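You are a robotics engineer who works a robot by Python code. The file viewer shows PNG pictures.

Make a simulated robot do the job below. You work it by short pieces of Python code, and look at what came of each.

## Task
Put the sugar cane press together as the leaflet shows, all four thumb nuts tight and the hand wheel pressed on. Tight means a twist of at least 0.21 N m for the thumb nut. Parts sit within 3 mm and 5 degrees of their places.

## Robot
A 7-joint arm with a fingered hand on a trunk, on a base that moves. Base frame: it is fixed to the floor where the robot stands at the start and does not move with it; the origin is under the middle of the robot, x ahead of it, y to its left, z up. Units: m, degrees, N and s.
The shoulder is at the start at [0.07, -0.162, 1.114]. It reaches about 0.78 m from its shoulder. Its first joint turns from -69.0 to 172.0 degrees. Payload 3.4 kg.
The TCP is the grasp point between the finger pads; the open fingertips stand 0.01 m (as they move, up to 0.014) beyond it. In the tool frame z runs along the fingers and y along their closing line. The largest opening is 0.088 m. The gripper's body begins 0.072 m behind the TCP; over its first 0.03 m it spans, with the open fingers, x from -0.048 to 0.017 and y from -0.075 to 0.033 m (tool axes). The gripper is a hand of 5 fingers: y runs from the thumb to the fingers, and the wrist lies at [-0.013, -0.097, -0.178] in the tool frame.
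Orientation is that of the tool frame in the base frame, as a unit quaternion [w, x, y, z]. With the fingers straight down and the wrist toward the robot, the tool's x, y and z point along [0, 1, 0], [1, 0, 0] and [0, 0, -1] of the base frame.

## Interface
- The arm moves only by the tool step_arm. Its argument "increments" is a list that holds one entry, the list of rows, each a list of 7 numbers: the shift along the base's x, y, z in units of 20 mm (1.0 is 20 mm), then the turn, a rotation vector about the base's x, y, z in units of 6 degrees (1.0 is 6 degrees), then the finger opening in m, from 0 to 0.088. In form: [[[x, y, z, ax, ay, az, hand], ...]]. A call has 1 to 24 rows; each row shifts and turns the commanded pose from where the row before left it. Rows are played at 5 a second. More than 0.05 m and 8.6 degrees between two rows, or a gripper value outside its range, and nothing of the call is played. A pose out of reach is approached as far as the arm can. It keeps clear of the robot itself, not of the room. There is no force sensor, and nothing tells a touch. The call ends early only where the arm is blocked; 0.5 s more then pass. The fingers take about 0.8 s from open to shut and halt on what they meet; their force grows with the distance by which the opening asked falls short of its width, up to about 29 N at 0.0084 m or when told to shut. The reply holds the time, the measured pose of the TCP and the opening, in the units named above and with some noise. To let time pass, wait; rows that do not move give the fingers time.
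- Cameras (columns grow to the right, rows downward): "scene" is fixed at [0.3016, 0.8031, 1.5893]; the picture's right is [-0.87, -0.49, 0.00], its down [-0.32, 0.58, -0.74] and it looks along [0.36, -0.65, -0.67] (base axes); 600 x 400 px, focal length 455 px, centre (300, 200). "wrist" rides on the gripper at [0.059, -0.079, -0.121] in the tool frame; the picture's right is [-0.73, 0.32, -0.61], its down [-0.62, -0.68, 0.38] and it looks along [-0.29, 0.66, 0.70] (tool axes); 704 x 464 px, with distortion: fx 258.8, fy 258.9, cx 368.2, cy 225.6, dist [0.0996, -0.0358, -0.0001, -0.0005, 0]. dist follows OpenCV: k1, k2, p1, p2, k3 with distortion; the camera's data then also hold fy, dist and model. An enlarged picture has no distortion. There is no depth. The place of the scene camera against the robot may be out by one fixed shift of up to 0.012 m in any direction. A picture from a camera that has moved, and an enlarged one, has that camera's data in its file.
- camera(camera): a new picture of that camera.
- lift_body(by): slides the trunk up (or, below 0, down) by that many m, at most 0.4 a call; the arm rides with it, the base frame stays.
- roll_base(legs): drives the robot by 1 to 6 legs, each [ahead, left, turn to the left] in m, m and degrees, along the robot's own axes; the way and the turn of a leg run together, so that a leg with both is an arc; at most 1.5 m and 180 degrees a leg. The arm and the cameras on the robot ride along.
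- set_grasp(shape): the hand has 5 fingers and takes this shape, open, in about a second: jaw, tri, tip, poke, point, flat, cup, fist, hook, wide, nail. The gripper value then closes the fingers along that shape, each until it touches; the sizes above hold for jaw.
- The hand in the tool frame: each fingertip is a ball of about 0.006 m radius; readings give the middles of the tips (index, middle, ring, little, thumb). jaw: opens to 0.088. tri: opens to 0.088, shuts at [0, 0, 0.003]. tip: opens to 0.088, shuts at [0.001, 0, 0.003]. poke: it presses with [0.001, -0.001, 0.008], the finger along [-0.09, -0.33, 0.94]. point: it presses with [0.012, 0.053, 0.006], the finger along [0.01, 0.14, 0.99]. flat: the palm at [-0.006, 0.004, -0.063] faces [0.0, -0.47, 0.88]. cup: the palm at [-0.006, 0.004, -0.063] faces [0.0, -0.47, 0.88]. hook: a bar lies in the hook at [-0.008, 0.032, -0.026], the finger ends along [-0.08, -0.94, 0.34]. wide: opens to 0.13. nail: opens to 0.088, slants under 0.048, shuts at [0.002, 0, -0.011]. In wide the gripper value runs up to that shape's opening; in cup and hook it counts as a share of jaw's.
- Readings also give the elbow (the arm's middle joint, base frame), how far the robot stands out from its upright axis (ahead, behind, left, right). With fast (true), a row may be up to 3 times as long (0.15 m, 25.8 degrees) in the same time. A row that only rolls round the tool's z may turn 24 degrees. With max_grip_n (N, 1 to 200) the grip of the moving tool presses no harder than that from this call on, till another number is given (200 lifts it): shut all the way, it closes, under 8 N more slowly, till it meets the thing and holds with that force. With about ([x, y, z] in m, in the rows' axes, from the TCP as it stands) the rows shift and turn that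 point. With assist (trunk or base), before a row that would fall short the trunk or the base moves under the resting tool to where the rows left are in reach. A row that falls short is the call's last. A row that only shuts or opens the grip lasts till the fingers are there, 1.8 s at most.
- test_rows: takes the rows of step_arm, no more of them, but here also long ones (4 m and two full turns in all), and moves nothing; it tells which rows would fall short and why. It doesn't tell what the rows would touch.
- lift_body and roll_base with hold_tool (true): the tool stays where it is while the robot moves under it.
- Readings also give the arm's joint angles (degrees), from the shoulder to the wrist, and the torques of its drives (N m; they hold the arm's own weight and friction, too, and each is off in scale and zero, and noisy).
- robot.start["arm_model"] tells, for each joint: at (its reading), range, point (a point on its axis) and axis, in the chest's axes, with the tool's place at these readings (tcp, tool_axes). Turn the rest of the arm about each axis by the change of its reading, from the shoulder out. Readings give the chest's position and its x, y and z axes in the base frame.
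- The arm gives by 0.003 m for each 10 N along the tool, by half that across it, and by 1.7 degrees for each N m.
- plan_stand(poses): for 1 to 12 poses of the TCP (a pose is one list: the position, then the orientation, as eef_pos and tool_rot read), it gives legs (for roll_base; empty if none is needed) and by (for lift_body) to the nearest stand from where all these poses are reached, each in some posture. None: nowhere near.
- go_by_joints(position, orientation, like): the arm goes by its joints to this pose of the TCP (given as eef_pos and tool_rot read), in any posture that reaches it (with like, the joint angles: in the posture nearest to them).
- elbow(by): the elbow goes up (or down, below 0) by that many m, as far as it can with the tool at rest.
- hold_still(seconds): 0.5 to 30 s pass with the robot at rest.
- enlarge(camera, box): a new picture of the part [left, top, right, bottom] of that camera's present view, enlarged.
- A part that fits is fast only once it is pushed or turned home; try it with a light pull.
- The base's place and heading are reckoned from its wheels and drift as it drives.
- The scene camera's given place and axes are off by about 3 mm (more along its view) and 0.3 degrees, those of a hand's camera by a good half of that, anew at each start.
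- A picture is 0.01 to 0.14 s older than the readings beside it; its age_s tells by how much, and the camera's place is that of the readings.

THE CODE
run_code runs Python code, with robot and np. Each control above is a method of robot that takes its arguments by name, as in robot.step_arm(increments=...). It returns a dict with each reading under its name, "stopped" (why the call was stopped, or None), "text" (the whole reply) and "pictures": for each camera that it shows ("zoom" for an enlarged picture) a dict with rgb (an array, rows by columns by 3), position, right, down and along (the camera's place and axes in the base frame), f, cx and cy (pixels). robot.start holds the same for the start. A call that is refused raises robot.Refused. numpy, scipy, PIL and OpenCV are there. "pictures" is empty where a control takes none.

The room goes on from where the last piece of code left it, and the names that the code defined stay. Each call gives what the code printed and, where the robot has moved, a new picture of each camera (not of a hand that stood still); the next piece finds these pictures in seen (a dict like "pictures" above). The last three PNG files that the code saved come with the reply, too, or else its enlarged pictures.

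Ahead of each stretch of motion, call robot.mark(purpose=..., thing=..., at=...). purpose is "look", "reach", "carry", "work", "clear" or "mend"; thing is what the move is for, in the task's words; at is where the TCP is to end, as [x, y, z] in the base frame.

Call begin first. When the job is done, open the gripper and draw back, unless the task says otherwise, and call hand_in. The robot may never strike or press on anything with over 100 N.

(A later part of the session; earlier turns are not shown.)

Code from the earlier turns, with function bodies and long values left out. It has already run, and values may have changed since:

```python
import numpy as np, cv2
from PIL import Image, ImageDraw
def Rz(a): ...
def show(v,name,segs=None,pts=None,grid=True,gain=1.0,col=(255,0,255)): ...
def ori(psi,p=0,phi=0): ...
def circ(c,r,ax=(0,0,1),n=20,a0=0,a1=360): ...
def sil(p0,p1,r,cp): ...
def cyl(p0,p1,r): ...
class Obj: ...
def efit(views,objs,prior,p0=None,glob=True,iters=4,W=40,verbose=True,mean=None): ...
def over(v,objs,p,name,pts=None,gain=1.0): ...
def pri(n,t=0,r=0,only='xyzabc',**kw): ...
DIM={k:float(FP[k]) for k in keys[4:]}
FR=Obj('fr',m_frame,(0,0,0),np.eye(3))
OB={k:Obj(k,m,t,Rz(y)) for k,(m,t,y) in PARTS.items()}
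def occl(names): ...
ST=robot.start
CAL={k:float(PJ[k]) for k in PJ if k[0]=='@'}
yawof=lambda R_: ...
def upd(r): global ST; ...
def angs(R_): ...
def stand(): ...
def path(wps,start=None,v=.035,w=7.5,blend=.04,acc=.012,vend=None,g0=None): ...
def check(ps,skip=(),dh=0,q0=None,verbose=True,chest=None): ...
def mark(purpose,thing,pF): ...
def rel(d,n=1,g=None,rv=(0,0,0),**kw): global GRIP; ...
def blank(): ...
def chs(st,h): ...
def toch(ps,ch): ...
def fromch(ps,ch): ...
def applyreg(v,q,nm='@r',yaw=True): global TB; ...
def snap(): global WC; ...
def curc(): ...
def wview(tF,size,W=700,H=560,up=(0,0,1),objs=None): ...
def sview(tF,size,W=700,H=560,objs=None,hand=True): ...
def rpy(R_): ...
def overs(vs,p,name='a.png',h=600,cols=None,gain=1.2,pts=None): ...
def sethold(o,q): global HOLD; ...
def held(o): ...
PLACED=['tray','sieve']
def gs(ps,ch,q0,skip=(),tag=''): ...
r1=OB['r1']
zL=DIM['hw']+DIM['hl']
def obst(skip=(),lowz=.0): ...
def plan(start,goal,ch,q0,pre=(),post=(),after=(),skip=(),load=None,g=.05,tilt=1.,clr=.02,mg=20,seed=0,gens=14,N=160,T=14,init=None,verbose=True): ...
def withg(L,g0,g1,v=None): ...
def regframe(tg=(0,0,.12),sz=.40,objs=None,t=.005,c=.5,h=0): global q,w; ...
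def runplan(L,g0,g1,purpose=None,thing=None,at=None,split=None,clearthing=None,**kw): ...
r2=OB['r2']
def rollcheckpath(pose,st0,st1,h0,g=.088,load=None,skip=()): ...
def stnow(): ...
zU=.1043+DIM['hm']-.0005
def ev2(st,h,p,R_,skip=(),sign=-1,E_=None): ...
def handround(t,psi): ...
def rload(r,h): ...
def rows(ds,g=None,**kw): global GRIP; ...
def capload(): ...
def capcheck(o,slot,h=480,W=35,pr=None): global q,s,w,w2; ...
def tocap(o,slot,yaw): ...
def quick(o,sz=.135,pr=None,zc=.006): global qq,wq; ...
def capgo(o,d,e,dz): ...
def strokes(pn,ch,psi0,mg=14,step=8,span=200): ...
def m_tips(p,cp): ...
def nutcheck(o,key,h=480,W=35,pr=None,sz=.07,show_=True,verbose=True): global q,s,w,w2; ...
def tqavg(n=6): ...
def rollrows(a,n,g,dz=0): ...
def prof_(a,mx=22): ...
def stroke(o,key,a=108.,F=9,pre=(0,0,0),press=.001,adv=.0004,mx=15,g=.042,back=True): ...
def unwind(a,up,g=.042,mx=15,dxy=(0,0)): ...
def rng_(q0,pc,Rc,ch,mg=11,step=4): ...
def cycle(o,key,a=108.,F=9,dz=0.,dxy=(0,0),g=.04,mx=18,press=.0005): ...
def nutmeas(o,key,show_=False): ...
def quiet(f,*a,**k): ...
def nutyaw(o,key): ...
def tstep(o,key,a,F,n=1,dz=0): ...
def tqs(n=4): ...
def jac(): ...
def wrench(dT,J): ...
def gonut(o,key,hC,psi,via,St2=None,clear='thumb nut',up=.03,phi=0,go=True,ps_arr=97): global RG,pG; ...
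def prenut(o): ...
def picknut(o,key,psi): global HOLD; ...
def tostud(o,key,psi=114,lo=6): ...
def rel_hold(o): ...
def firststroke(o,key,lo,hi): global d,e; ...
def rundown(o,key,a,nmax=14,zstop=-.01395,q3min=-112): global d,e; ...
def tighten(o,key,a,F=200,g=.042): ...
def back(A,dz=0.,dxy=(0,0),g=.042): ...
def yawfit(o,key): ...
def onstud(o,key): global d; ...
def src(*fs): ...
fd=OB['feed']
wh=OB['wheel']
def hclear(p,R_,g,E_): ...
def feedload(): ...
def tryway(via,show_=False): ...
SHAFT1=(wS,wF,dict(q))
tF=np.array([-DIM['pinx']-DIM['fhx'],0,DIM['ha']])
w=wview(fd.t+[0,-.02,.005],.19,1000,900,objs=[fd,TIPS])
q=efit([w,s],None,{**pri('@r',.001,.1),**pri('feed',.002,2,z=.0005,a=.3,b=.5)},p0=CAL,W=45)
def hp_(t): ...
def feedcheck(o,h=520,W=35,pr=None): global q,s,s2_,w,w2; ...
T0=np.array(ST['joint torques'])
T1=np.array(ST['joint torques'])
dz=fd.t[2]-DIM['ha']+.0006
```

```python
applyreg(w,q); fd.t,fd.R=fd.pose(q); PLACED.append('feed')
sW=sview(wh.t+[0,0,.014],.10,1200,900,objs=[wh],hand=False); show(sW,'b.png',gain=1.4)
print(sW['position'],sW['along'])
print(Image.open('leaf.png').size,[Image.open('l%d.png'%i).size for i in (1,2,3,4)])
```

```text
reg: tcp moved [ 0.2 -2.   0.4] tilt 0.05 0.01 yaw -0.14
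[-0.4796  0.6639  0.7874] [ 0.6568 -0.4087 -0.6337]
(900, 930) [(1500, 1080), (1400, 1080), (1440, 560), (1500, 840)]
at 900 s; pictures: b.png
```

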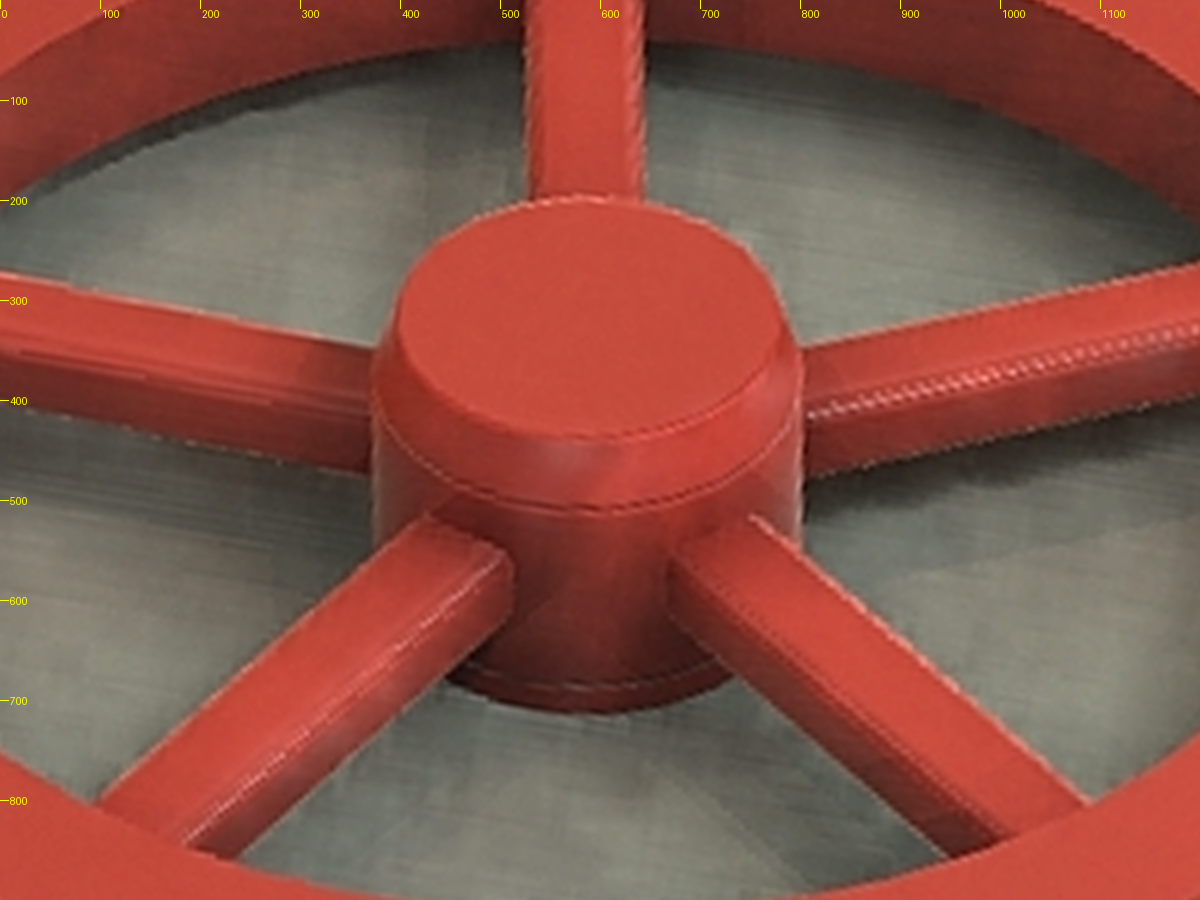

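View /workdir/runs/start0/l4.png

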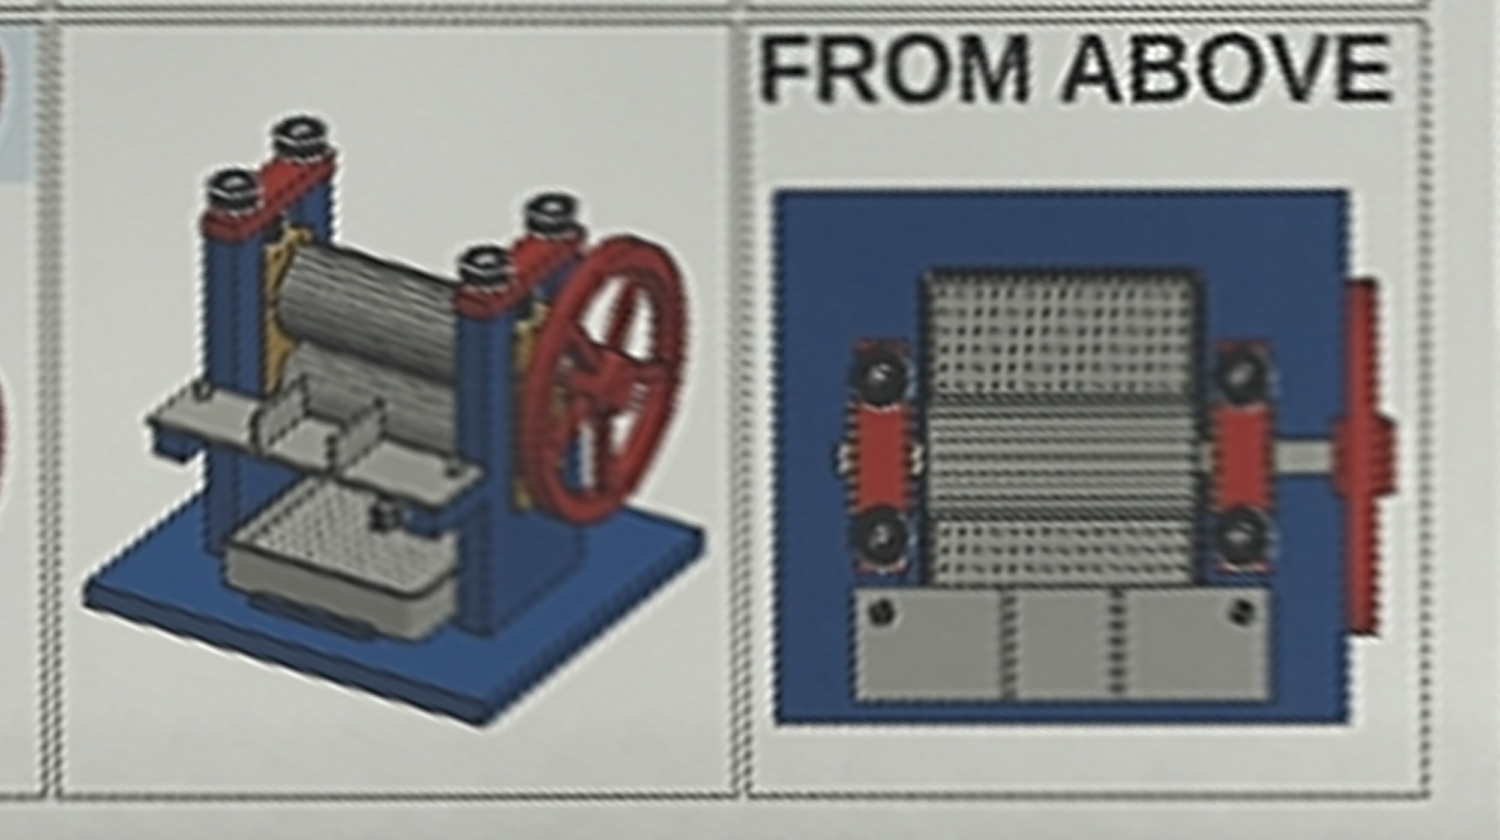

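```python
def m_wheel2(p,cp):
    Ro,Ri,z0,z1,hr,hh,ht,rt=[p[k] for k in('wo','wi','wz0','wz1','wr','wh','wH','wrt')]
    E_=sum([circ((0,0,z),r,n=48) for z in(z0,z1) for r in(Ro,Ri)],[])+circ((0,0,ht),rt,n=20)+circ((0,0,hh),hr,n=20)+circ((0,0,0),hr-.001,n=20)+sil((0,0,.003),(0,0,hh),hr,cp)
    O=[cyl((0,0,0),(0,0,hh),hr-.0004),cyl((0,0,hh),(0,0,ht-.0002),rt-.0002)];zm=(z0+z1)/2
    for i in range(30): O+=[('b',Rz(i*12)@np.array([(Ro+Ri)/2,0,zm]),np.array([(Ro-Ri)/2-.0005,.0075,(z1-z0)/2-.0002]),Rz(i*12))]
    for i in range(5):
        A=Rz(i*72);s=p['ws'];O+=[('b',A@np.array([(hr+Ri)/2,0,zm]),np.array([(Ri-hr)/2,s,p['wt']]),A)]
        E_+=[[A@np.array([hr+.002,a*s,zm+b*p['wt']]),A@np.array([Ri-.002,a*s,zm+b*p['wt']])] for a in(-1,1) for b in(-1,1)]
    return E_,O
for D_ in (DIM,CAL): D_.update(wH=.0288,wrt=.0159,wh=.0226,wt=.0033)
wh.m=m_wheel2
sW=sview(wh.t+[0,0,.012],.19,1200,900,objs=[wh],hand=False)
qw=efit([sW],None,{**pri('wheel',.002,0,'xy'),**pri('wheel',0,1,'c'),'wo':.0004,'wi':.0004,'wz0':.0006,'wz1':.0006,'wr':.0004,'wh':.0006,'wH':.0006,'wrt':.0004,'ws':.0004,'wt':.0005},p0=CAL,W=25); overs([sW],qw,h=800,gain=1.3)
def mountR(al,tilt=0):
    y=np.array([np.cos(np.radians(al)),0,np.sin(np.radians(al))]); z=np.array([0,1.,0]); return np.c_[np.cross(y,z),y,z]
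WT=np.array([-.002,-.031,.0135])
def mountp(al,yh): R_=mountR(al); return np.array([0,yh,zU])-R_@WT,R_
def pickp(psi): R_=ori(psi); return wh.t-R_@WT,R_
E_=obst(['wheel']); print(len(E_))
import itertools
for psi in(40.5,112.5,-31.5):
    p_,R_=pickp(psi); out=[]
    for x,y,hd,h in itertools.product((-.28,-.32,-.36),(0,.1,.2,.3),(0,15,30,45),(.42,.48,.54)):
        a=ev2((x,y,hd),h,p_,R_,E_=E_,sign=0)
        if a and a[1]>18 and a[2]>.03: out.append((x,y,hd,h,int(a[1]),round(float(a[2]),2),int(a[3][5]),a[4]))
    print(psi,len(out),out[:60])
```

```text
n 2254 inl 0.91 wheel_x=-1.03(0.13) wheel_y=0.51(0.08) wheel_c=0.08(0.07) wo=79.64(0.03) wi=65.71(0.03) wz0=6.69(0.13) wz1=20.62(0.13) wr=17.89(0.07) wh=23.34(0.15) wH=28.75(0.15) wrt=15.81(0.07) ws=4.49(0.06) wt=3.16(0.07)
28
40.5 61 [(-0.28, 0, 15, 0.42, 19, 0.04, -22, 9), (-0.28, 0, 30, 0.42, 27, 0.07, -23, 20), (-0.28, 0, 30, 0.48, 28, 0.09, -16, 28), (-0.28, 0, 45, 0.42, 29, 0.09, -25, 22), (-0.28, 0, 45, 0.48, 27, 0.12, -17, 32), (-0.28, 0, 45, 0.54, 26, 0.04, -35, 50), (-0.28, 0.1, 15, 0.42, 26, 0.07, -19, 16), (-0.28, 0.1, 15, 0.48, 27, 0.09, -14, 24), (-0.28, 0.1, 30, 0.42, 28, 0.09, -21, 18), (-0.28, 0.1, 30, 0.48, 26, 0.12, -12, 24), (-0.28, 0.1, 30, 0.54, 26, 0.11, -5, 35), (-0.28, 0.1, 45, 0.42, 26, 0.11, -19, 20), (-0.28, 0.1, 45, 0.48, 26, 0.14, -13, 24), (-0.28, 0.1, 45, 0.54, 26, 0.14, -6, 33), (-0.28, 0.2, 0, 0.42, 25, 0.06, -19, 11), (-0.28, 0.2, 15, 0.42, 27, 0.08, -16, 10), (-0.28, 0.2, 15, 0.48, 25, 0.1, -9, 17), (-0.28, 0.2, 30, 0.42, 31, 0.1, -16, 15), (-0.28, 0.2, 30, 0.48, 29, 0.12, -7, 20), (-0.28, 0.2, 30, 0.54, 33, 0.11, -4, 31), (-0.28, 0.2, 45, 0.42, 34, 0.1, -12, 15), (-0.28, 0.2, 45, 0.48, 27, 0.13, -5, 20), (-0.28, 0.2, 45, 0.54, 45, 0.12, -1, 25), (-0.28, 0.3, 0, 0.42, 27, 0.05, -20,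 16), (-0.28, 0.3, 15, 0.42, 29, 0.07, -15, 10), (-0.28, 0.3, 15, 0.48, 29, 0.08, -13, 26), (-0.28, 0.3, 30, 0.42, 28, 0.09, -9, 10), (-0.28, 0.3, 30, 0.48, 34, 0.1, -8, 25), (-0.28, 0.3, 30, 0.54, 25, 0.08, -16, 51), (-0.28, 0.3, 45, 0.42, 26, 0.1, -5, 13), (-0.28, 0.3, 45, 0.48, 34, 0.13, -9, 31), (-0.28, 0.3, 45, 0.54, 28, 0.13, -20, 54), (-0.32, 0, 30, 0.42, 26, 0.05, -20, 10), (-0.32, 0, 45, 0.42, 29, 0.08, -19, 20), (-0.32, 0, 45, 0.48, 27, 0.1, -11, 25), (-0.32, 0.1, 15, 0.42, 22, 0.06, -20, 13), (-0.32, 0.1, 30, 0.42, 28, 0.08, -17, 14), (-0.32, 0.1, 30, 0.48, 26, 0.09, -11, 23), (-0.32, 0.1, 45, 0.42, 26, 0.1, -14, 18), (-0.32, 0.1, 45, 0.48, 26, 0.12, -5, 22), (-0.32, 0.1, 45, 0.54, 20, 0.09, -10, 65), (-0.32, 0.2, 15, 0.42, 28, 0.06, -18, 13), (-0.32, 0.2, 30, 0.42, 25, 0.09, -12, 10), (-0.32, 0.2, 30, 0.48, 29, 0.09, -9, 19), (-0.32, 0.2, 45, 0.42, 32, 0.09, -9, 11), (-0.32, 0.2, 45, 0.48, 29, 0.1, -5, 18), (-0.32, 0.2, 45, 0.54, 25, 0.08, -15, 51), (-0.32, 0.3, 15, 0.42, 28, 0.05, -21, 14), (-0.32, 0.3, 30, 0.42, 25, 0.07, -15, 20), (-0.32, 0.3, 30, 0.48, 30, 0.06, -20, 29), (-0.32, 0.3, 45, 0.42, 25, 0.08, -15, 20), (-0.32, 0.3, 45, 0.48, 31, 0.07, -20, 30), (-0.36, 0, 45, 0.42, 26, 0.06, -18, 12), (-0.36, 0.1, 30, 0.42, 23, 0.05, -19, 15), (-0.36, 0.1, 45, 0.42, 26, 0.08, -13, 11), (-0.36, 0.1, 45, 0.48, 21, 0.07, -15, 28), (-0.36, 0.2, 30, 0.42, 31, 0.05, -19, 16), (-0.36, 0.2, 45, 0.42, 26, 0.07, -13, 16), (-0.36, 0.2, 45, 0.48, 25, 0.06, -19, 28), (-0.36, 0.3, 30, 0.42, 25, 0.05, 25, 11)]
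112.5 7 [(-0.28, 0, 45, 0.42, 25, 0.06, -55, 26), (-0.28, 0.1, 30, 0.42, 24, 0.08, 56, 19), (-0.28, 0.1, 45, 0.42, 26, 0.08, -54, 21), (-0.28, 0.1, 45, 0.48, 24, 0.11, 53, 25), (-0.28, 0.2, 30, 0.42, 22, 0.07, 58, 14), (-0.28, 0.2, 45, 0.42, 26, 0.09, 54, 17), (-0.28, 0.2, 45, 0.48, 23, 0.11, 57, 19)]
-31.5 54 [(-0.28, 0, 45, 0.48, 20, 0.11, -60, 8), (-0.28, 0.1, 15, 0.42, 18, 0.07, -62, 6), (-0.28, 0.1, 30, 0.48, 22, 0.11, -58, 12), (-0.28, 0.1, 30, 0.54, 18, 0.09, -48, 68), (-0.28, 0.1, 45, 0.48, 21, 0.13, -59, 8), (-0.28, 0.1, 45, 0.54, 25, 0.13, -50, 29), (-0.28, 0.2, 0, 0.42, 23, 0.04, -57, 12), (-0.28, 0.2, 15, 0.42, 20, 0.08, -60, 8), (-0.28, 0.2, 15, 0.48, 25, 0.09, -53, 19), (-0.28, 0.2, 30, 0.48, 24, 0.12, -55, 19), (-0.28, 0.2, 30, 0.54, 27, 0.11, -47, 41), (-0.28, 0.2, 45, 0.42, 19, 0.1, -61, 6), (-0.28, 0.2, 45, 0.48, 25, 0.13, -55, 23), (-0.28, 0.2, 45, 0.54, 27, 0.04, -49, 35), (-0.28, 0.3, 0, 0.42, 27, 0.05, -53, 12), (-0.28, 0.3, 0, 0.48, 28, 0.06, -45, 22), (-0.28, 0.3, 15, 0.42, 24, 0.08, -55, 15), (-0.28, 0.3, 15, 0.48, 27, 0.09, -48, 29), (-0.28, 0.3, 15, 0.54, 27, 0.04, -45, 64), (-0.28, 0.3, 30, 0.42, 24, 0.09, -56, 15), (-0.28, 0.3, 30, 0.48, 28, 0.11, -49, 29), (-0.28, 0.3, 30, 0.54, 31, 0.04, -49, 41), (-0.28, 0.3, 45, 0.42, 28, 0.1, -52, 15), (-0.28, 0.3, 45, 0.48, 26, 0.13, -44, 25), (-0.28, 0.3, 45, 0.54, 29, 0.04, -51, 34), (-0.32, 0, 45, 0.42, 18, 0.08, -62, 6), (-0.32, 0.1, 30, 0.42, 20, 0.07, -60, 8), (-0.32, 0.1, 30, 0.48, 22, 0.07, -50, 25), (-0.32, 0.1, 45, 0.42, 19, 0.09, -61, 6), (-0.32, 0.1, 45, 0.48, 26, 0.11, -53, 20), (-0.32, 0.2, 15, 0.42, 25, 0.05, -55, 14), (-0.32, 0.2, 30, 0.42, 23, 0.08, -57, 18), (-0.32, 0.2, 30, 0.48, 29, 0.09, -50, 33), (-0.32, 0.2, 45, 0.42, 23, 0.09, -55, 13), (-0.32, 0.2, 45, 0.48, 26, 0.05, -54, 35),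 (-0.32, 0.2, 45, 0.54, 34, 0.04, -45, 46), (-0.32, 0.3, 15, 0.42, 26, 0.06, -49, 25), (-0.32, 0.3, 15, 0.48, 27, 0.04, -50, 48), (-0.32, 0.3, 30, 0.42, 29, 0.07, -50, 22), (-0.32, 0.3, 30, 0.48, 25, 0.05, -55, 36), (-0.32, 0.3, 30, 0.54, 22, 0.05, -43, 65), (-0.32, 0.3, 45, 0.42, 30, 0.09, -47, 16), (-0.32, 0.3, 45, 0.48, 25, 0.09, -55, 33), (-0.32, 0.3, 45, 0.54, 34, 0.04, -46, 54), (-0.36, 0.1, 45, 0.42, 25, 0.07, -55, 16), (-0.36, 0.1, 45, 0.48, 21, 0.07, -44, 28), (-0.36, 0.2, 30, 0.42, 27, 0.05, -50, 24), (-0.36, 0.2, 45, 0.42, 29, 0.07, -51, 28), (-0.36, 0.2, 45, 0.48, 29, 0.04, -51, 38), (-0.36, 0.3, 15, 0.42, 22, 0.04, -52, 40), (-0.36, 0.3, 30, 0.42, 25, 0.09, -55, 28), (-0.36, 0.3, 30, 0.48, 24, 0.04, -49, 58), (-0.36, 0.3, 45, 0.42, 30, 0.08, -41, 22), (-0.36, 0.3, 45, 0.48, 27, 0.04, -53, 43)]
at 900 s; pictures: a.png
```

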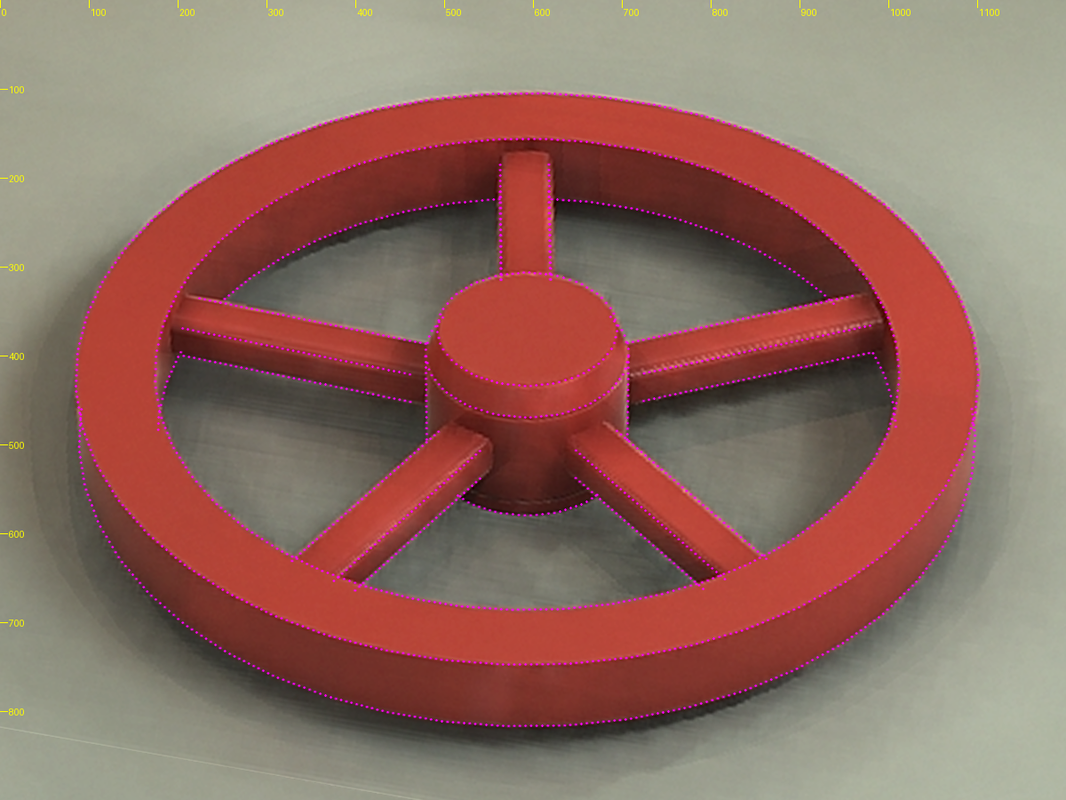

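```python
wh.t,wh.R=wh.pose(qw)
for k in('wo','wi','wz0','wz1','wr','wh','wH','wrt','ws','wt'): DIM[k]=CAL[k]=float(qw[k])
WT=np.array([-.002,-.031,.0145])
for al in(-40,-20,0,20,40):
    out=[]
    for x,y,hd,h in itertools.product((-.30,-.36,-.42,-.48),(-.25,-.15,-.05,.05,.1),(-45,-30,-15,0,15,30),(.42,.48,.54)):
        sc=[]
        for yh in(-.18,-.125):
            p_,R_=mountp(al,yh); a=ev2((x,y,hd),h,p_,R_,E_=E_,sign=0)
            if not(a and a[1]>18 and a[2]>.03): break
            sc.append(a)
        else: out.append((x,y,hd,h,int(min(s[1] for s in sc)),int(a[3][5]),min(s[4] for s in sc)))
    print(al,len(out),[o for o in out if o[3]==.48 and o[1]>=-.05])
blank()
```

```text
-40 259 [(-0.3, -0.05, -45, 0.48, 28, -20, 29), (-0.3, -0.05, -30, 0.48, 25, -12, 31), (-0.3, -0.05, -15, 0.48, 26, -14, 33), (-0.3, -0.05, 0, 0.48, 27, -22, 35), (-0.3, -0.05, 15, 0.48, 24, -35, 29), (-0.3, 0.05, -45, 0.48, 26, -40, 16), (-0.3, 0.05, -30, 0.48, 25, -34, 18), (-0.3, 0.05, -15, 0.48, 28, -33, 17), (-0.3, 0.05, 0, 0.48, 26, -35, 17), (-0.3, 0.05, 15, 0.48, 18, -46, 4), (-0.3, 0.1, -45, 0.48, 18, -52, 4), (-0.3, 0.1, -30, 0.48, 23, -46, 10), (-0.3, 0.1, -15, 0.48, 24, -46, 10), (-0.3, 0.1, 0, 0.48, 22, -48, 9), (-0.36, -0.05, -45, 0.48, 25, -28, 28), (-0.36, -0.05, -30, 0.48, 26, -21, 30), (-0.36, -0.05, -15, 0.48, 25, -17, 32), (-0.36, -0.05, 0, 0.48, 25, -20, 35), (-0.36, -0.05, 15, 0.48, 31, -29, 34), (-0.36, -0.05, 30, 0.48, 21, -47, 12), (-0.36, 0.05, -45, 0.48, 22, -47, 11), (-0.36, 0.05, -30, 0.48, 25, -40, 18), (-0.36, 0.05, -15, 0.48, 27, -36, 18), (-0.36, 0.05, 0, 0.48, 27, -37, 16), (-0.36, 0.05, 15, 0.48, 25, -42, 17), (-0.36, 0.1, -30, 0.48, 19, -50, 4), (-0.36, 0.1, -15, 0.48, 22, -48, 8), (-0.36, 0.1, 0, 0.48, 21, -48, 8), (-0.36, 0.1, 15, 0.48, 21, -53, 10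), (-0.42, -0.05, -45, 0.48, 24, -38, 25), (-0.42, -0.05, -30, 0.48, 25, -27, 30), (-0.42, -0.05, -15, 0.48, 25, -21, 28), (-0.42, -0.05, 0, 0.48, 25, -23, 32), (-0.42, -0.05, 15, 0.48, 28, -27, 33), (-0.42, -0.05, 30, 0.48, 33, -40, 22), (-0.42, 0.05, -30, 0.48, 23, -46, 11), (-0.42, 0.05, -15, 0.48, 25, -42, 16), (-0.42, 0.05, 0, 0.48, 25, -39, 16), (-0.42, 0.05, 15, 0.48, 25, -42, 16), (-0.42, 0.05, 30, 0.48, 19, -56, 5), (-0.42, 0.1, -15, 0.48, 18, -51, 4), (-0.42, 0.1, 0, 0.48, 19, -51, 4), (-0.48, -0.05, -30, 0.48, 25, -38, 27), (-0.48, -0.05, -15, 0.48, 25, -30, 28), (-0.48, -0.05, 0, 0.48, 25, -25, 29), (-0.48, -0.05, 15, 0.48, 26, -28, 30), (-0.48, -0.05, 30, 0.48, 26, -39, 32), (-0.48, 0.05, -15, 0.48, 21, -48, 8), (-0.48, 0.05, 0, 0.48, 23, -46, 11), (-0.48, 0.05, 15, 0.48, 22, -46, 13), (-0.48, 0.05, 30, 0.48, 19, -55, 11)]
-20 254 [(-0.3, -0.05, -45, 0.48, 27, -25, 21), (-0.3, -0.05, -30, 0.48, 25, -25, 27), (-0.3, -0.05, -15, 0.48, 26, -27, 28), (-0.3, -0.05, 0, 0.48, 28, -36, 28), (-0.3, -0.05, 15, 0.48, 26, -50, 31), (-0.3, -0.05, 30, 0.48, 18, 59, 4), (-0.3, 0.05, -45, 0.48, 24, -45, 11), (-0.3, 0.05, -30, 0.48, 26, -41, 14), (-0.3, 0.05, -15, 0.48, 27, -40, 16), (-0.3, 0.05, 0, 0.48, 25, -46, 19), (-0.3, 0.05, 15, 0.48, 19, -54, 8), (-0.3, 0.1, -45, 0.48, 19, -55, 5), (-0.3, 0.1, -30, 0.48, 24, -52, 9), (-0.3, 0.1, -15, 0.48, 25, -50, 11), (-0.3, 0.1, 0, 0.48, 24, -55, 14), (-0.36, -0.05, -45, 0.48, 27, -32, 19), (-0.36, -0.05, -30, 0.48, 26, -25, 25), (-0.36, -0.05, -15, 0.48, 26, -30, 31), (-0.36, -0.05, 0, 0.48, 28, -34, 30), (-0.36, -0.05, 15, 0.48, 26, -46, 31), (-0.36, -0.05, 30, 0.48, 24, -50, 11), (-0.36, 0.05, -45, 0.48, 20, -50, 8), (-0.36, 0.05, -30, 0.48, 25, -43, 13), (-0.36, 0.05, -15, 0.48, 26, -42, 17), (-0.36, 0.05, 0, 0.48, 25, -45, 20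), (-0.36, 0.05, 15, 0.48, 25, -54, 26), (-0.36, 0.1, -30, 0.48, 20, -55, 7), (-0.36, 0.1, -15, 0.48, 23, -51, 11), (-0.36, 0.1, 0, 0.48, 23, -54, 13), (-0.36, 0.1, 15, 0.48, 19, 54, 8), (-0.42, -0.05, -45, 0.48, 23, -40, 15), (-0.42, -0.05, -30, 0.48, 25, -31, 21), (-0.42, -0.05, -15, 0.48, 26, -30, 28), (-0.42, -0.05, 0, 0.48, 26, -36, 30), (-0.42, -0.05, 15, 0.48, 26, -44, 31), (-0.42, -0.05, 30, 0.48, 25, -51, 25), (-0.42, 0.05, -30, 0.48, 21, -50, 10), (-0.42, 0.05, -15, 0.48, 25, -45, 15), (-0.42, 0.05, 0, 0.48, 26, -46, 19), (-0.42, 0.05, 15, 0.48, 26, -53, 23), (-0.42, 0.1, -15, 0.48, 18, 52, 6), (-0.42, 0.1, 0, 0.48, 20, -54, 11), (-0.48, -0.05, -30, 0.48, 25, -41, 17), (-0.48, -0.05, -15, 0.48, 25, -35, 23), (-0.48, -0.05, 0, 0.48, 26, -36, 26), (-0.48, -0.05, 15, 0.48, 26, -43, 29), (-0.48, -0.05, 30, 0.48, 26, -52, 32), (-0.48, 0.05, -15, 0.48, 18, -52, 10), (-0.48, 0.05, 0, 0.48, 23, -49, 15), (-0.48, 0.05, 15, 0.48, 23, -54, 19), (-0.48, 0.05, 30, 0.48, 20, 54, 10)]
0 224 [(-0.3, -0.05, -45, 0.48, 25, -37, 25), (-0.3, -0.05, -30, 0.48, 25, -39, 28), (-0.3, -0.05, -15, 0.48, 28, -41, 31), (-0.3, -0.05, 0, 0.48, 25, -53, 36), (-0.3, -0.05, 15, 0.48, 26, -53, 36), (-0.3, -0.05, 30, 0.48, 18, -57, 5), (-0.3, 0.05, -45, 0.48, 22, 51, 16), (-0.3, 0.05, -30, 0.48, 25, -52, 19), (-0.3, 0.05, -15, 0.48, 25, -53, 23), (-0.3, 0.05, 0, 0.48, 25, -55, 22), (-0.3, 0.05, 15, 0.48, 18, 56, 8), (-0.36, -0.05, -45, 0.48, 28, -43, 26), (-0.36, -0.05, -30, 0.48, 25, -42, 29), (-0.36, -0.05, -15, 0.48, 27, -44, 31), (-0.36, -0.05, 0, 0.48, 26, -51, 35), (-0.36, -0.05, 15, 0.48, 25, -55, 38), (-0.36, -0.05, 30, 0.48, 22, -50, 11), (-0.36, 0.05, -30, 0.48, 23, -54, 21), (-0.36, 0.05, -15, 0.48, 25, -53, 23), (-0.36, 0.05, 0, 0.48, 25, -55, 24), (-0.36, 0.05, 15, 0.48, 20, 55, 16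), (-0.42, -0.05, -45, 0.48, 21, 45, 25), (-0.42, -0.05, -30, 0.48, 26, -44, 30), (-0.42, -0.05, -15, 0.48, 25, -46, 33), (-0.42, -0.05, 0, 0.48, 25, -50, 34), (-0.42, -0.05, 15, 0.48, 25, -55, 37), (-0.42, -0.05, 30, 0.48, 25, -50, 31), (-0.42, 0.05, -15, 0.48, 22, -55, 22), (-0.42, 0.05, 0, 0.48, 23, -55, 22), (-0.42, 0.05, 15, 0.48, 20, 55, 14), (-0.48, -0.05, -30, 0.48, 18, -52, 33), (-0.48, -0.05, -15, 0.48, 26, -48, 34), (-0.48, -0.05, 0, 0.48, 25, -52, 35), (-0.48, -0.05, 15, 0.48, 25, -55, 36), (-0.48, -0.05, 30, 0.48, 25, -51, 31)]
20 172 [(-0.3, -0.05, -45, 0.48, 25, -53, 28), (-0.3, -0.05, -30, 0.48, 26, -53, 32), (-0.3, -0.05, -15, 0.48, 25, -55, 36), (-0.3, -0.05, 0, 0.48, 26, -54, 31), (-0.3, -0.05, 15, 0.48, 24, 54, 22), (-0.36, -0.05, -45, 0.48, 21, 55, 24), (-0.36, -0.05, -30, 0.48, 25, -54, 34), (-0.36, -0.05, -15, 0.48, 25, -55, 36), (-0.36, -0.05, 0, 0.48, 25, -54, 33), (-0.36, -0.05, 15, 0.48, 25, 55, 26), (-0.36, -0.05, 30, 0.48, 19, 53, 13), (-0.42, -0.05, -30, 0.48, 21, 55, 24), (-0.42, -0.05, -15, 0.48, 25, -55, 33), (-0.42, -0.05, 0, 0.48, 25, -54, 33), (-0.42, -0.05, 15, 0.48, 25, -55, 26), (-0.42, -0.05, 30, 0.48, 20, 54, 15), (-0.48, -0.05, -15, 0.48, 18, 55, 14), (-0.48, -0.05, 0, 0.48, 23, 55, 26), (-0.48, -0.05, 15, 0.48, 23, 55, 24), (-0.48, -0.05, 30, 0.48, 19, 55, 13)]
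40 107 []
at 900 s; pictures: z.png
```

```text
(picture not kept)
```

```python
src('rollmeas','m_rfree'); print(r1.t,r2.t,rpy(r1.R),rpy(r2.R),r1.m.__name__,r2.m.__name__)
sA=sview((0,.085,.135),.13,900,900,objs=[FR,r1,r2]+occl([k for k in PLACED if k not in('r1','r2')])); sB=sview((0,-.06,.14),.13,900,900,objs=[FR,r1,r2]+occl([k for k in PLACED if k not in('r1','r2')]))
overs([sA,sB],CAL,h=700,gain=1.5)
```

```text
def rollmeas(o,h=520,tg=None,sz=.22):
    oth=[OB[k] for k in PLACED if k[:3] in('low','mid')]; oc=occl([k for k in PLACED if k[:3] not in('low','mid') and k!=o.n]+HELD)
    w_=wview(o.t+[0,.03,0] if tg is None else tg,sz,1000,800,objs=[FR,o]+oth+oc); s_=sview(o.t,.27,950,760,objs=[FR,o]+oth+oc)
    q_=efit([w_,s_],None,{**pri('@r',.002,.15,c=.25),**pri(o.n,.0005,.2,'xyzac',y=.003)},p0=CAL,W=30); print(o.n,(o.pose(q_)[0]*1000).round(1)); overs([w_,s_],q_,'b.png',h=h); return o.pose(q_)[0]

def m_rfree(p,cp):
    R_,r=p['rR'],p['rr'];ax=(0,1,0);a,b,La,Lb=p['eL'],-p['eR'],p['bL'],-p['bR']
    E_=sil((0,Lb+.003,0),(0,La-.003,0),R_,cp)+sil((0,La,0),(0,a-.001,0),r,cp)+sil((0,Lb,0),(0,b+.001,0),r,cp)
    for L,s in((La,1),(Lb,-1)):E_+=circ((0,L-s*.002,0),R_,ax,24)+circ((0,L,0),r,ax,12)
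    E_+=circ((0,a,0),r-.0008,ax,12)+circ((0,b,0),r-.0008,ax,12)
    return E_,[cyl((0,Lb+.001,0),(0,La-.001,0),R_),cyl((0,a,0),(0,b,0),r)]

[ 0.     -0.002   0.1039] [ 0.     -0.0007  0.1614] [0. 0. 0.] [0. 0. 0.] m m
at 900 s; pictures: a.png
```

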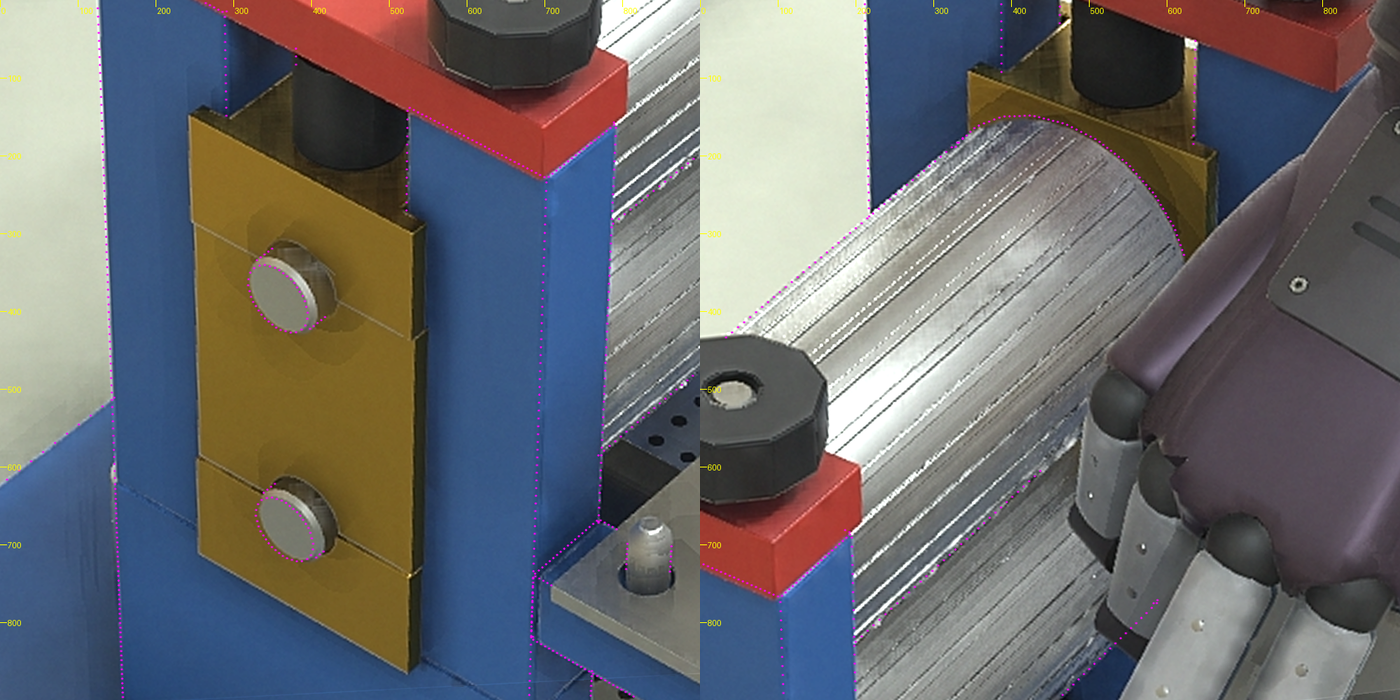

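```python
def mk_end(sg,L):
    def m(p,cp):
        r=p['rr']; E_=circ((0,0,0),p['rf'],(0,1,0),20)+sil((0,-sg*.0035,0),(0,-sg*L,0),r,cp)
        return E_,[cyl((0,-sg*.003,0),(0,-sg*L,0),r-.0002)]
    return m
for D_ in(DIM,CAL): D_['rf']=.0063
eUR=Obj('eUR',mk_end(-1,.045),np.array([0,-.150,zU]),np.eye(3)); eLR=Obj('eLR',mk_end(-1,.007),np.array([0,-.1078,zL]),np.eye(3))
eUL=Obj('eUL',mk_end(1,.005),np.array([0,.105,zU]),np.eye(3)); eLL=Obj('eLL',mk_end(1,.004),np.array([0,.1038,zL]),np.eye(3))
wS,wF,qS=SHAFT1; blk=[OB[k] for k in PLACED if k[:3] in('low','mid','top')]
wS['objs']=[FR,eUR,eLR]+blk; sA['objs']=[FR,eUL,eLL]+blk+occl(['capL','nut3','feed']); sA['cg']=[('@s',np.eye(3)),('@q',np.eye(3))]
pr={**pri('@r',.002,.15,c=.25),**pri('@q',.0005,0),'rf':.0004,'rr':.0002}
for o in(eUR,eLR,eUL,eLL): pr.update(pri(o.n,.0003,0,y=.003))
for o in blk: pr.update(pri(o.n,.0004,0))
qe=efit([wS,wF,sA],None,pr,p0=CAL,W=25,verbose=False)
for o in(eUR,eLR,eUL,eLL)+tuple(blk): print(o.n,(o.pose(qe)[0]*1000).round(2))
print(qe['rf'],qe['rr']); overs([wS,sA],qe,h=700,gain=1.2)
```

```text
eUR [   0.06 -148.52  161.56]
eLR [   0.12 -108.06  103.91]
eUL [ -0.02 104.69 161.15]
eLL [  0.16 103.2  104.02]
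lowB [-0.22 85.1  79.63]
lowA [ -0.09 -84.85  79.36]
midB [ -0.26  84.18 104.68]
midA [ -0.22 -84.79 103.64]
topA [ -0.3  -84.86 162.3 ]
topB [ -0.23  84.92 162.96]
0.006504030150367783 0.00795000058745272
at 900 s; pictures: a.png
```

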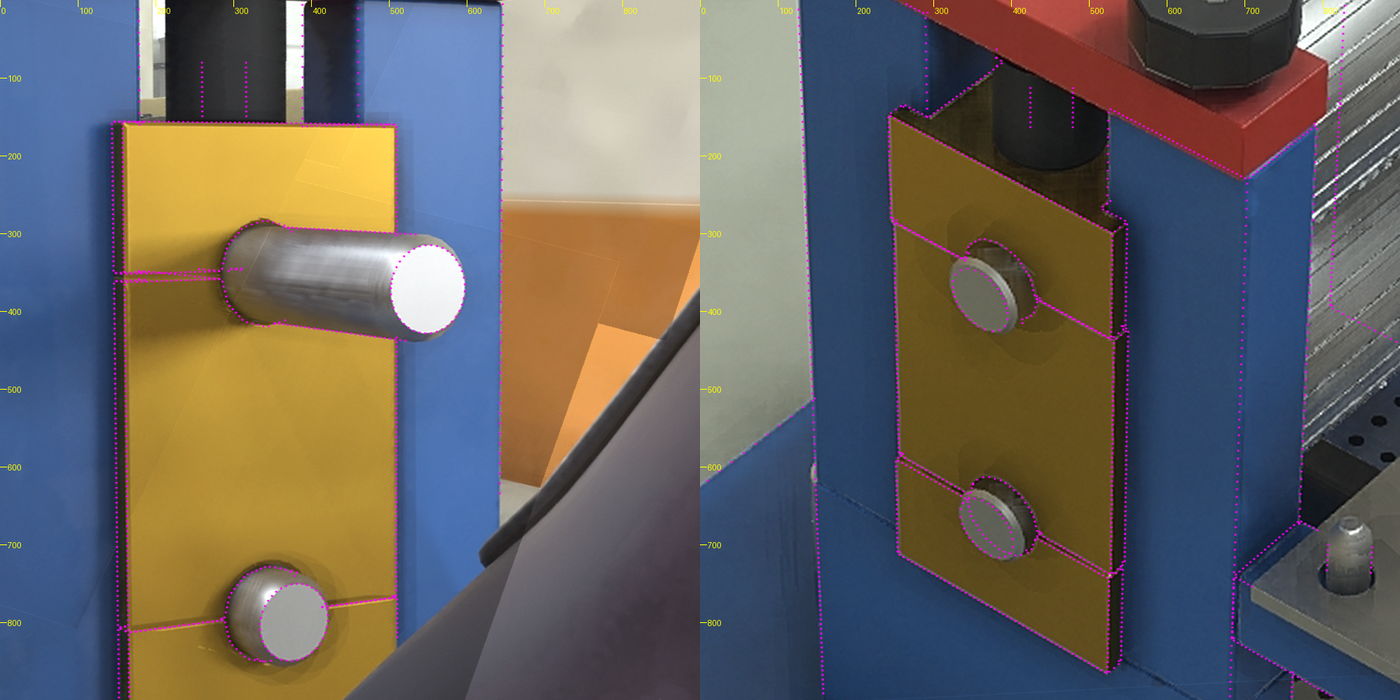

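```python
wG=wview((-.01,-.055,.135),.11,1000,1000,objs=[FR,r1,r2]+blk+occl(['feed'])); print(wG['position'])
over(wG,None,CAL,'a.png',gain=1.3)
```

```text
[-0.1777 -0.0737  0.2407]
at 900 s; pictures: a.png
```

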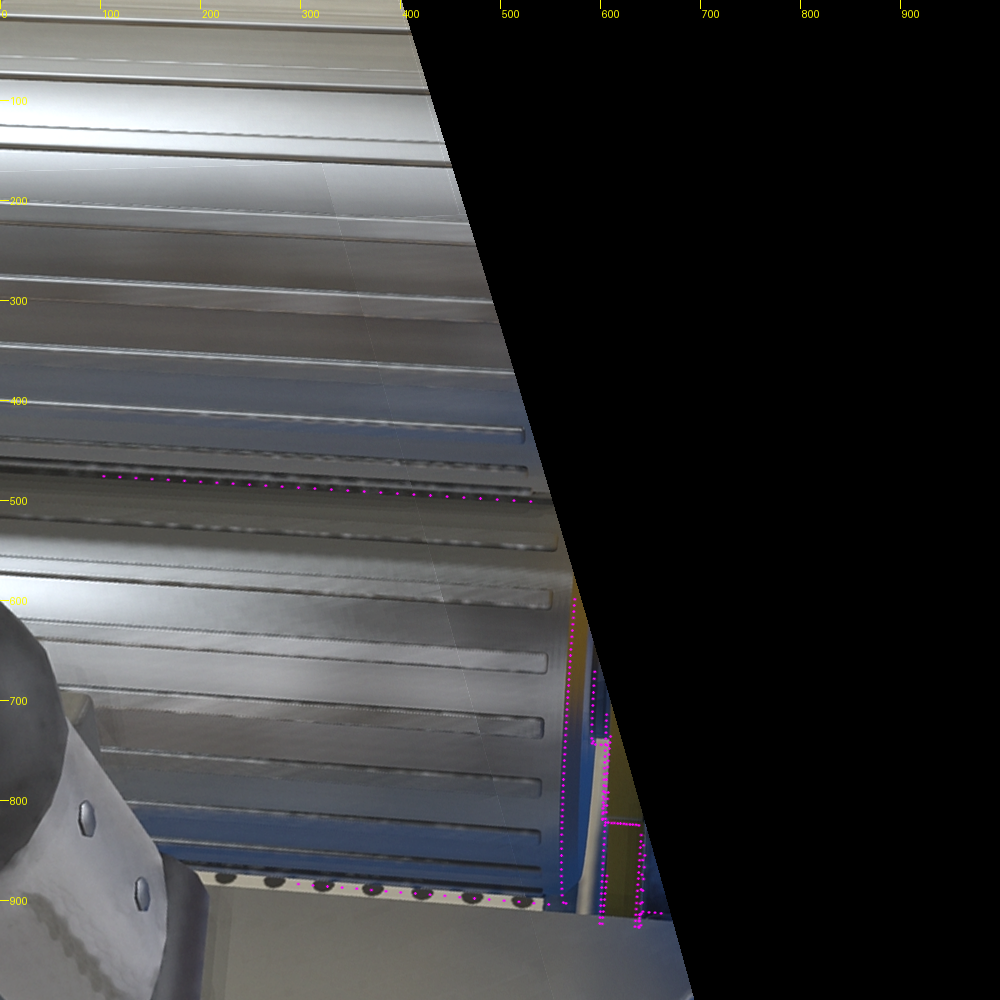

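```python
S1=(-.30,.08,35); h1=.46; st=stnow(); h0=stand()[0][2]
psiW=yawof(wh.R)+4.7; pG,RG=pickp(psiW); print(psiW,pG)
pre_=(pG+[0,0,.07],RG,.1)
goal=fromch(toch([pre_],chs(S1,h1)),chs(st,h0))[0]; print(goal[0],angs(goal[1]))
pc,Rc=curc(); q0=np.array(ST['joint angles'])
res=[]
for seed in range(3):
    res.append(plan((pc,Rc),goal[:2],stand(),q0,pre=[(pc+[-.008,0,.04],Rc)],after=[([pre_[:2],(pG,RG)],chs(S1,h1))],skip=['wheel'],g=.08,tilt=.5,seed=seed,init=[0,0,.15]+[0]*12))
A_=min(res,key=lambda a:a[3])
ps=path(withg(A_[0],.07,.07),start=(pc,Rc),v=.04,w=8.2); qa=gs(ps,stand(),q0); check(ps); print(np.array([a[0] for a in ps]).round(3))
rollcheckpath(goal,st,S1,h0,g=.13); print({k:v for k,v in ST.items() if k not in('text','pictures')}); blank()
```

```text
45.28024941438313 [0.3414 0.1891 0.0145]
[ 0.1783 -0.1904  0.2068] [18. -0.  0.]
plan cost 0.42 len 0.39 (direct 0.34) margin 18 (step 1/15 j4) hand 0.019 arm 0.024 tilt 2 yaw 5 q [ 43.  45. -50.  73.  53. -48.  11.] end [ 41.  39. -51.  60.  55. -37.   3.]
plan cost 0.42 len 0.38 (direct 0.34) margin 19 (step 1/15 j4) hand 0.019 arm 0.024 tilt 6 yaw 1 q [ 43.  46. -50.  73.  53. -48.  11.] end [ 41.  39. -52.  60.  55. -37.   3.]
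plan cost 0.42 len 0.38 (direct 0.34) margin 18 (step 1/15 j4) hand 0.019 arm 0.025 tilt 5 yaw 1 q [ 43.  46. -50.  73.  53. -47.  11.] end [ 41.  39. -52.  60.  55. -37.   4.]
           margin  19@5/18 j4 step  6 q4min  74  [ 46.  47. -55.  74.  55. -45.  13.]
rows 18 margin 19 bad [] {'fing': (0.0031, 'feed0', 0), 'wrist': (0.0286, 'nut10', 0), 'palm': (0.0429, 'nut30', 0)} q [ 47.  48. -58.  74.  56. -44.  14.]
[[-0.093  0.002  0.135]
 [-0.096  0.002  0.148]
 [-0.098 -0.     0.17 ]
 [-0.093 -0.014  0.187]
 [-0.082 -0.034  0.203]
 [-0.071 -0.051  0.217]
 [-0.059 -0.066  0.23 ]
 [-0.043 -0.081  0.244]
 [-0.023 -0.094  0.255]
 [-0.003 -0.105  0.261]
 [ 0.02  -0.116  0.263]
 [ 0.043 -0.127  0.26 ]
 [ 0.063 -0.138  0.254]
 [ 0.083 -0.149  0.246]
 [ 0.108 -0.163  0.234]
 [ 0.13  -0.175  0.223]
 [ 0.149 -0.182  0.215]
 [ 0.168 -0.188  0.21 ]
 [ 0.178 -0.19   0.207]]
drive clearance [0.098 0.08  0.061 0.046 0.048 0.077 0.107 0.121 0.109 0.099 0.09 ]
{'stopped': None, 'time_s': 899.9, 'eef_pos': [0.5021, 0.0785, 0.9342], 'tool_rot': [0.111, 0.117, 0.987, -0.024], 'gripper_width': 0.0684, 'shape': 'tri', 'fingertips': [[0.0059, 0.042, 0.0029], [-0.0074, 0.0413, 0.0029], [-0.0209, -0.0061, -0.0469], [-0.0301, -0.0068, -0.0523], [0.0, -0.0413, 0.0028]], 'joint angles': [24.2, 45.4, -68.5, 115.0, 39.2, -44.3, -22.2], 'joint torques': [6.0, 4.57, 2.21, 3.4, 0.11, 0.33, 0.07], 'elbow': [0.3061, -0.2131, 1.1709], "joints allow a turn about the tool's z of": [90.0, -190.0], 'trunk travel left (down, up)': [-0.867, 0.073], 'robot x, y, heading': [0.1637, 0.1641, -5.5], 'stands out': [0.383, 0.261, 0.261, 0.434], 'chest position': [0.164, 0.1625, 1.3812], 'chest axes': [[0.9956, -0.0938, -0.0001], [0.0938, 0.9956, 0.0015], [-0.0001, -0.0015, 1.0]]}
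at 900 s; pictures: z.png
```

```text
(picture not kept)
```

```python
up=pc+[-.010,0,.045]
A_=plan((pc,Rc),goal[:2],stand(),q0,pre=[(up,Rc)],after=[([pre_[:2],(pG,RG)],chs(S1,h1))],skip=['wheel'],g=.085,tilt=.5,clr=.032,init=[0,0,.15]+[0]*12)
ok=runplan(A_[0],.07,.088,'reach','hand wheel',pG,split=up,clearthing='feed plate')
if ok:
    upd(robot.set_grasp(shape='wide')); GRIP=.13; GMAX=.13; print(ST['gripper_width'],ST['fingertips']); snap()
    regframe(h=500)
```

```text
plan cost 0.45 len 0.40 (direct 0.34) margin 17 (step 1/15 j4) hand 0.032 arm 0.025 tilt 6 yaw 2 q [ 43.  46. -50.  73.  53. -47.  11.] end [ 41.  39. -52.  60.  55. -37.   4.]
           margin  17@5/19 j4 step  7 q4min  74  [ 43.  46. -50.  74.  53. -48.  11.]
t 905.3 tcp [ 0.1777 -0.19    0.2044] ang [17.72  0.08  0.08] open 0.0868 q [43.4, 46.1, -51.0, 74.6, 52.7, -47.3, 12.5] elbow [-0.153 -0.326  0.428] chest [-0.44   0.007  0.582] 7.7 stopped None
0.1294 [[0.0035, 0.0698, -0.0123], [-0.0088, 0.0702, -0.0096], [-0.0218, 0.0624, -0.0089], [-0.0401, 0.0588, -0.0238], [-0.0009, -0.0702, -0.0121]]
n 76 inl 0.91 @r_x=-0.80(1.25) @r_y=3.93(1.13) @r_z=-0.51(1.78) @r_a=0.02(0.19) @r_b=0.00(0.20) @r_c=0.08(0.31)
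reg: tcp moved [-0.8  4.1 -0.5] tilt 0.02 0.0 yaw 0.08
at 906 s; pictures: scene, wrist, a.png
```

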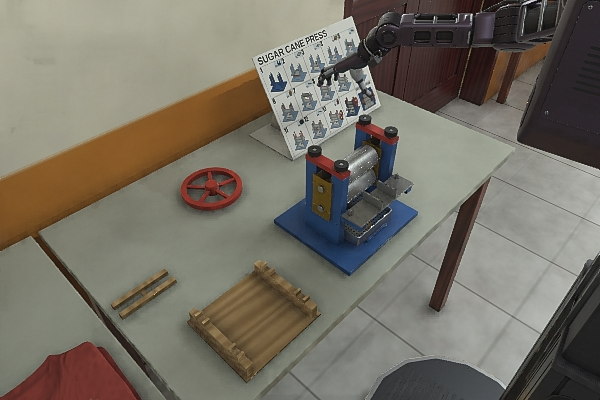

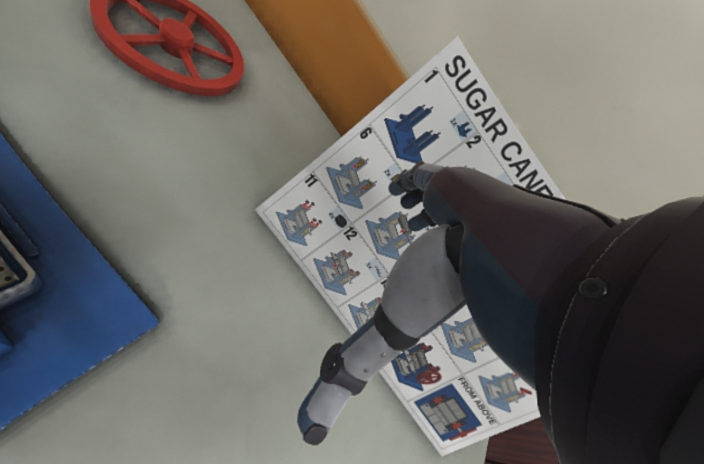

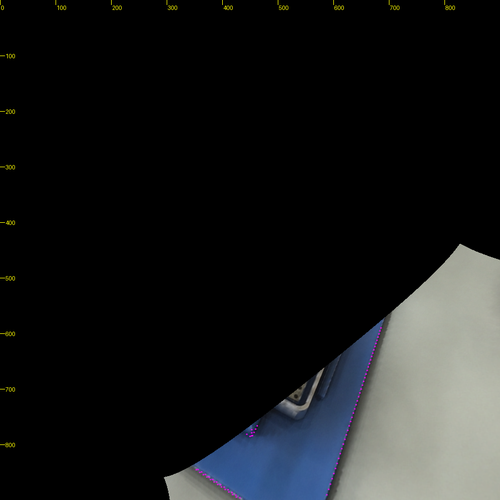

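```python
z=robot.enlarge(camera='wrist',box=[370,320,520,450])['pictures']['zoom']; im=Image.fromarray(z['rgb']); im=im.resize((im.width*2,im.height*2),Image.LANCZOS).rotate(55,expand=True); im.save('b.png')
print(im.size)
```

```text
(1564, 1684)
at 906 s; pictures: b.png
```

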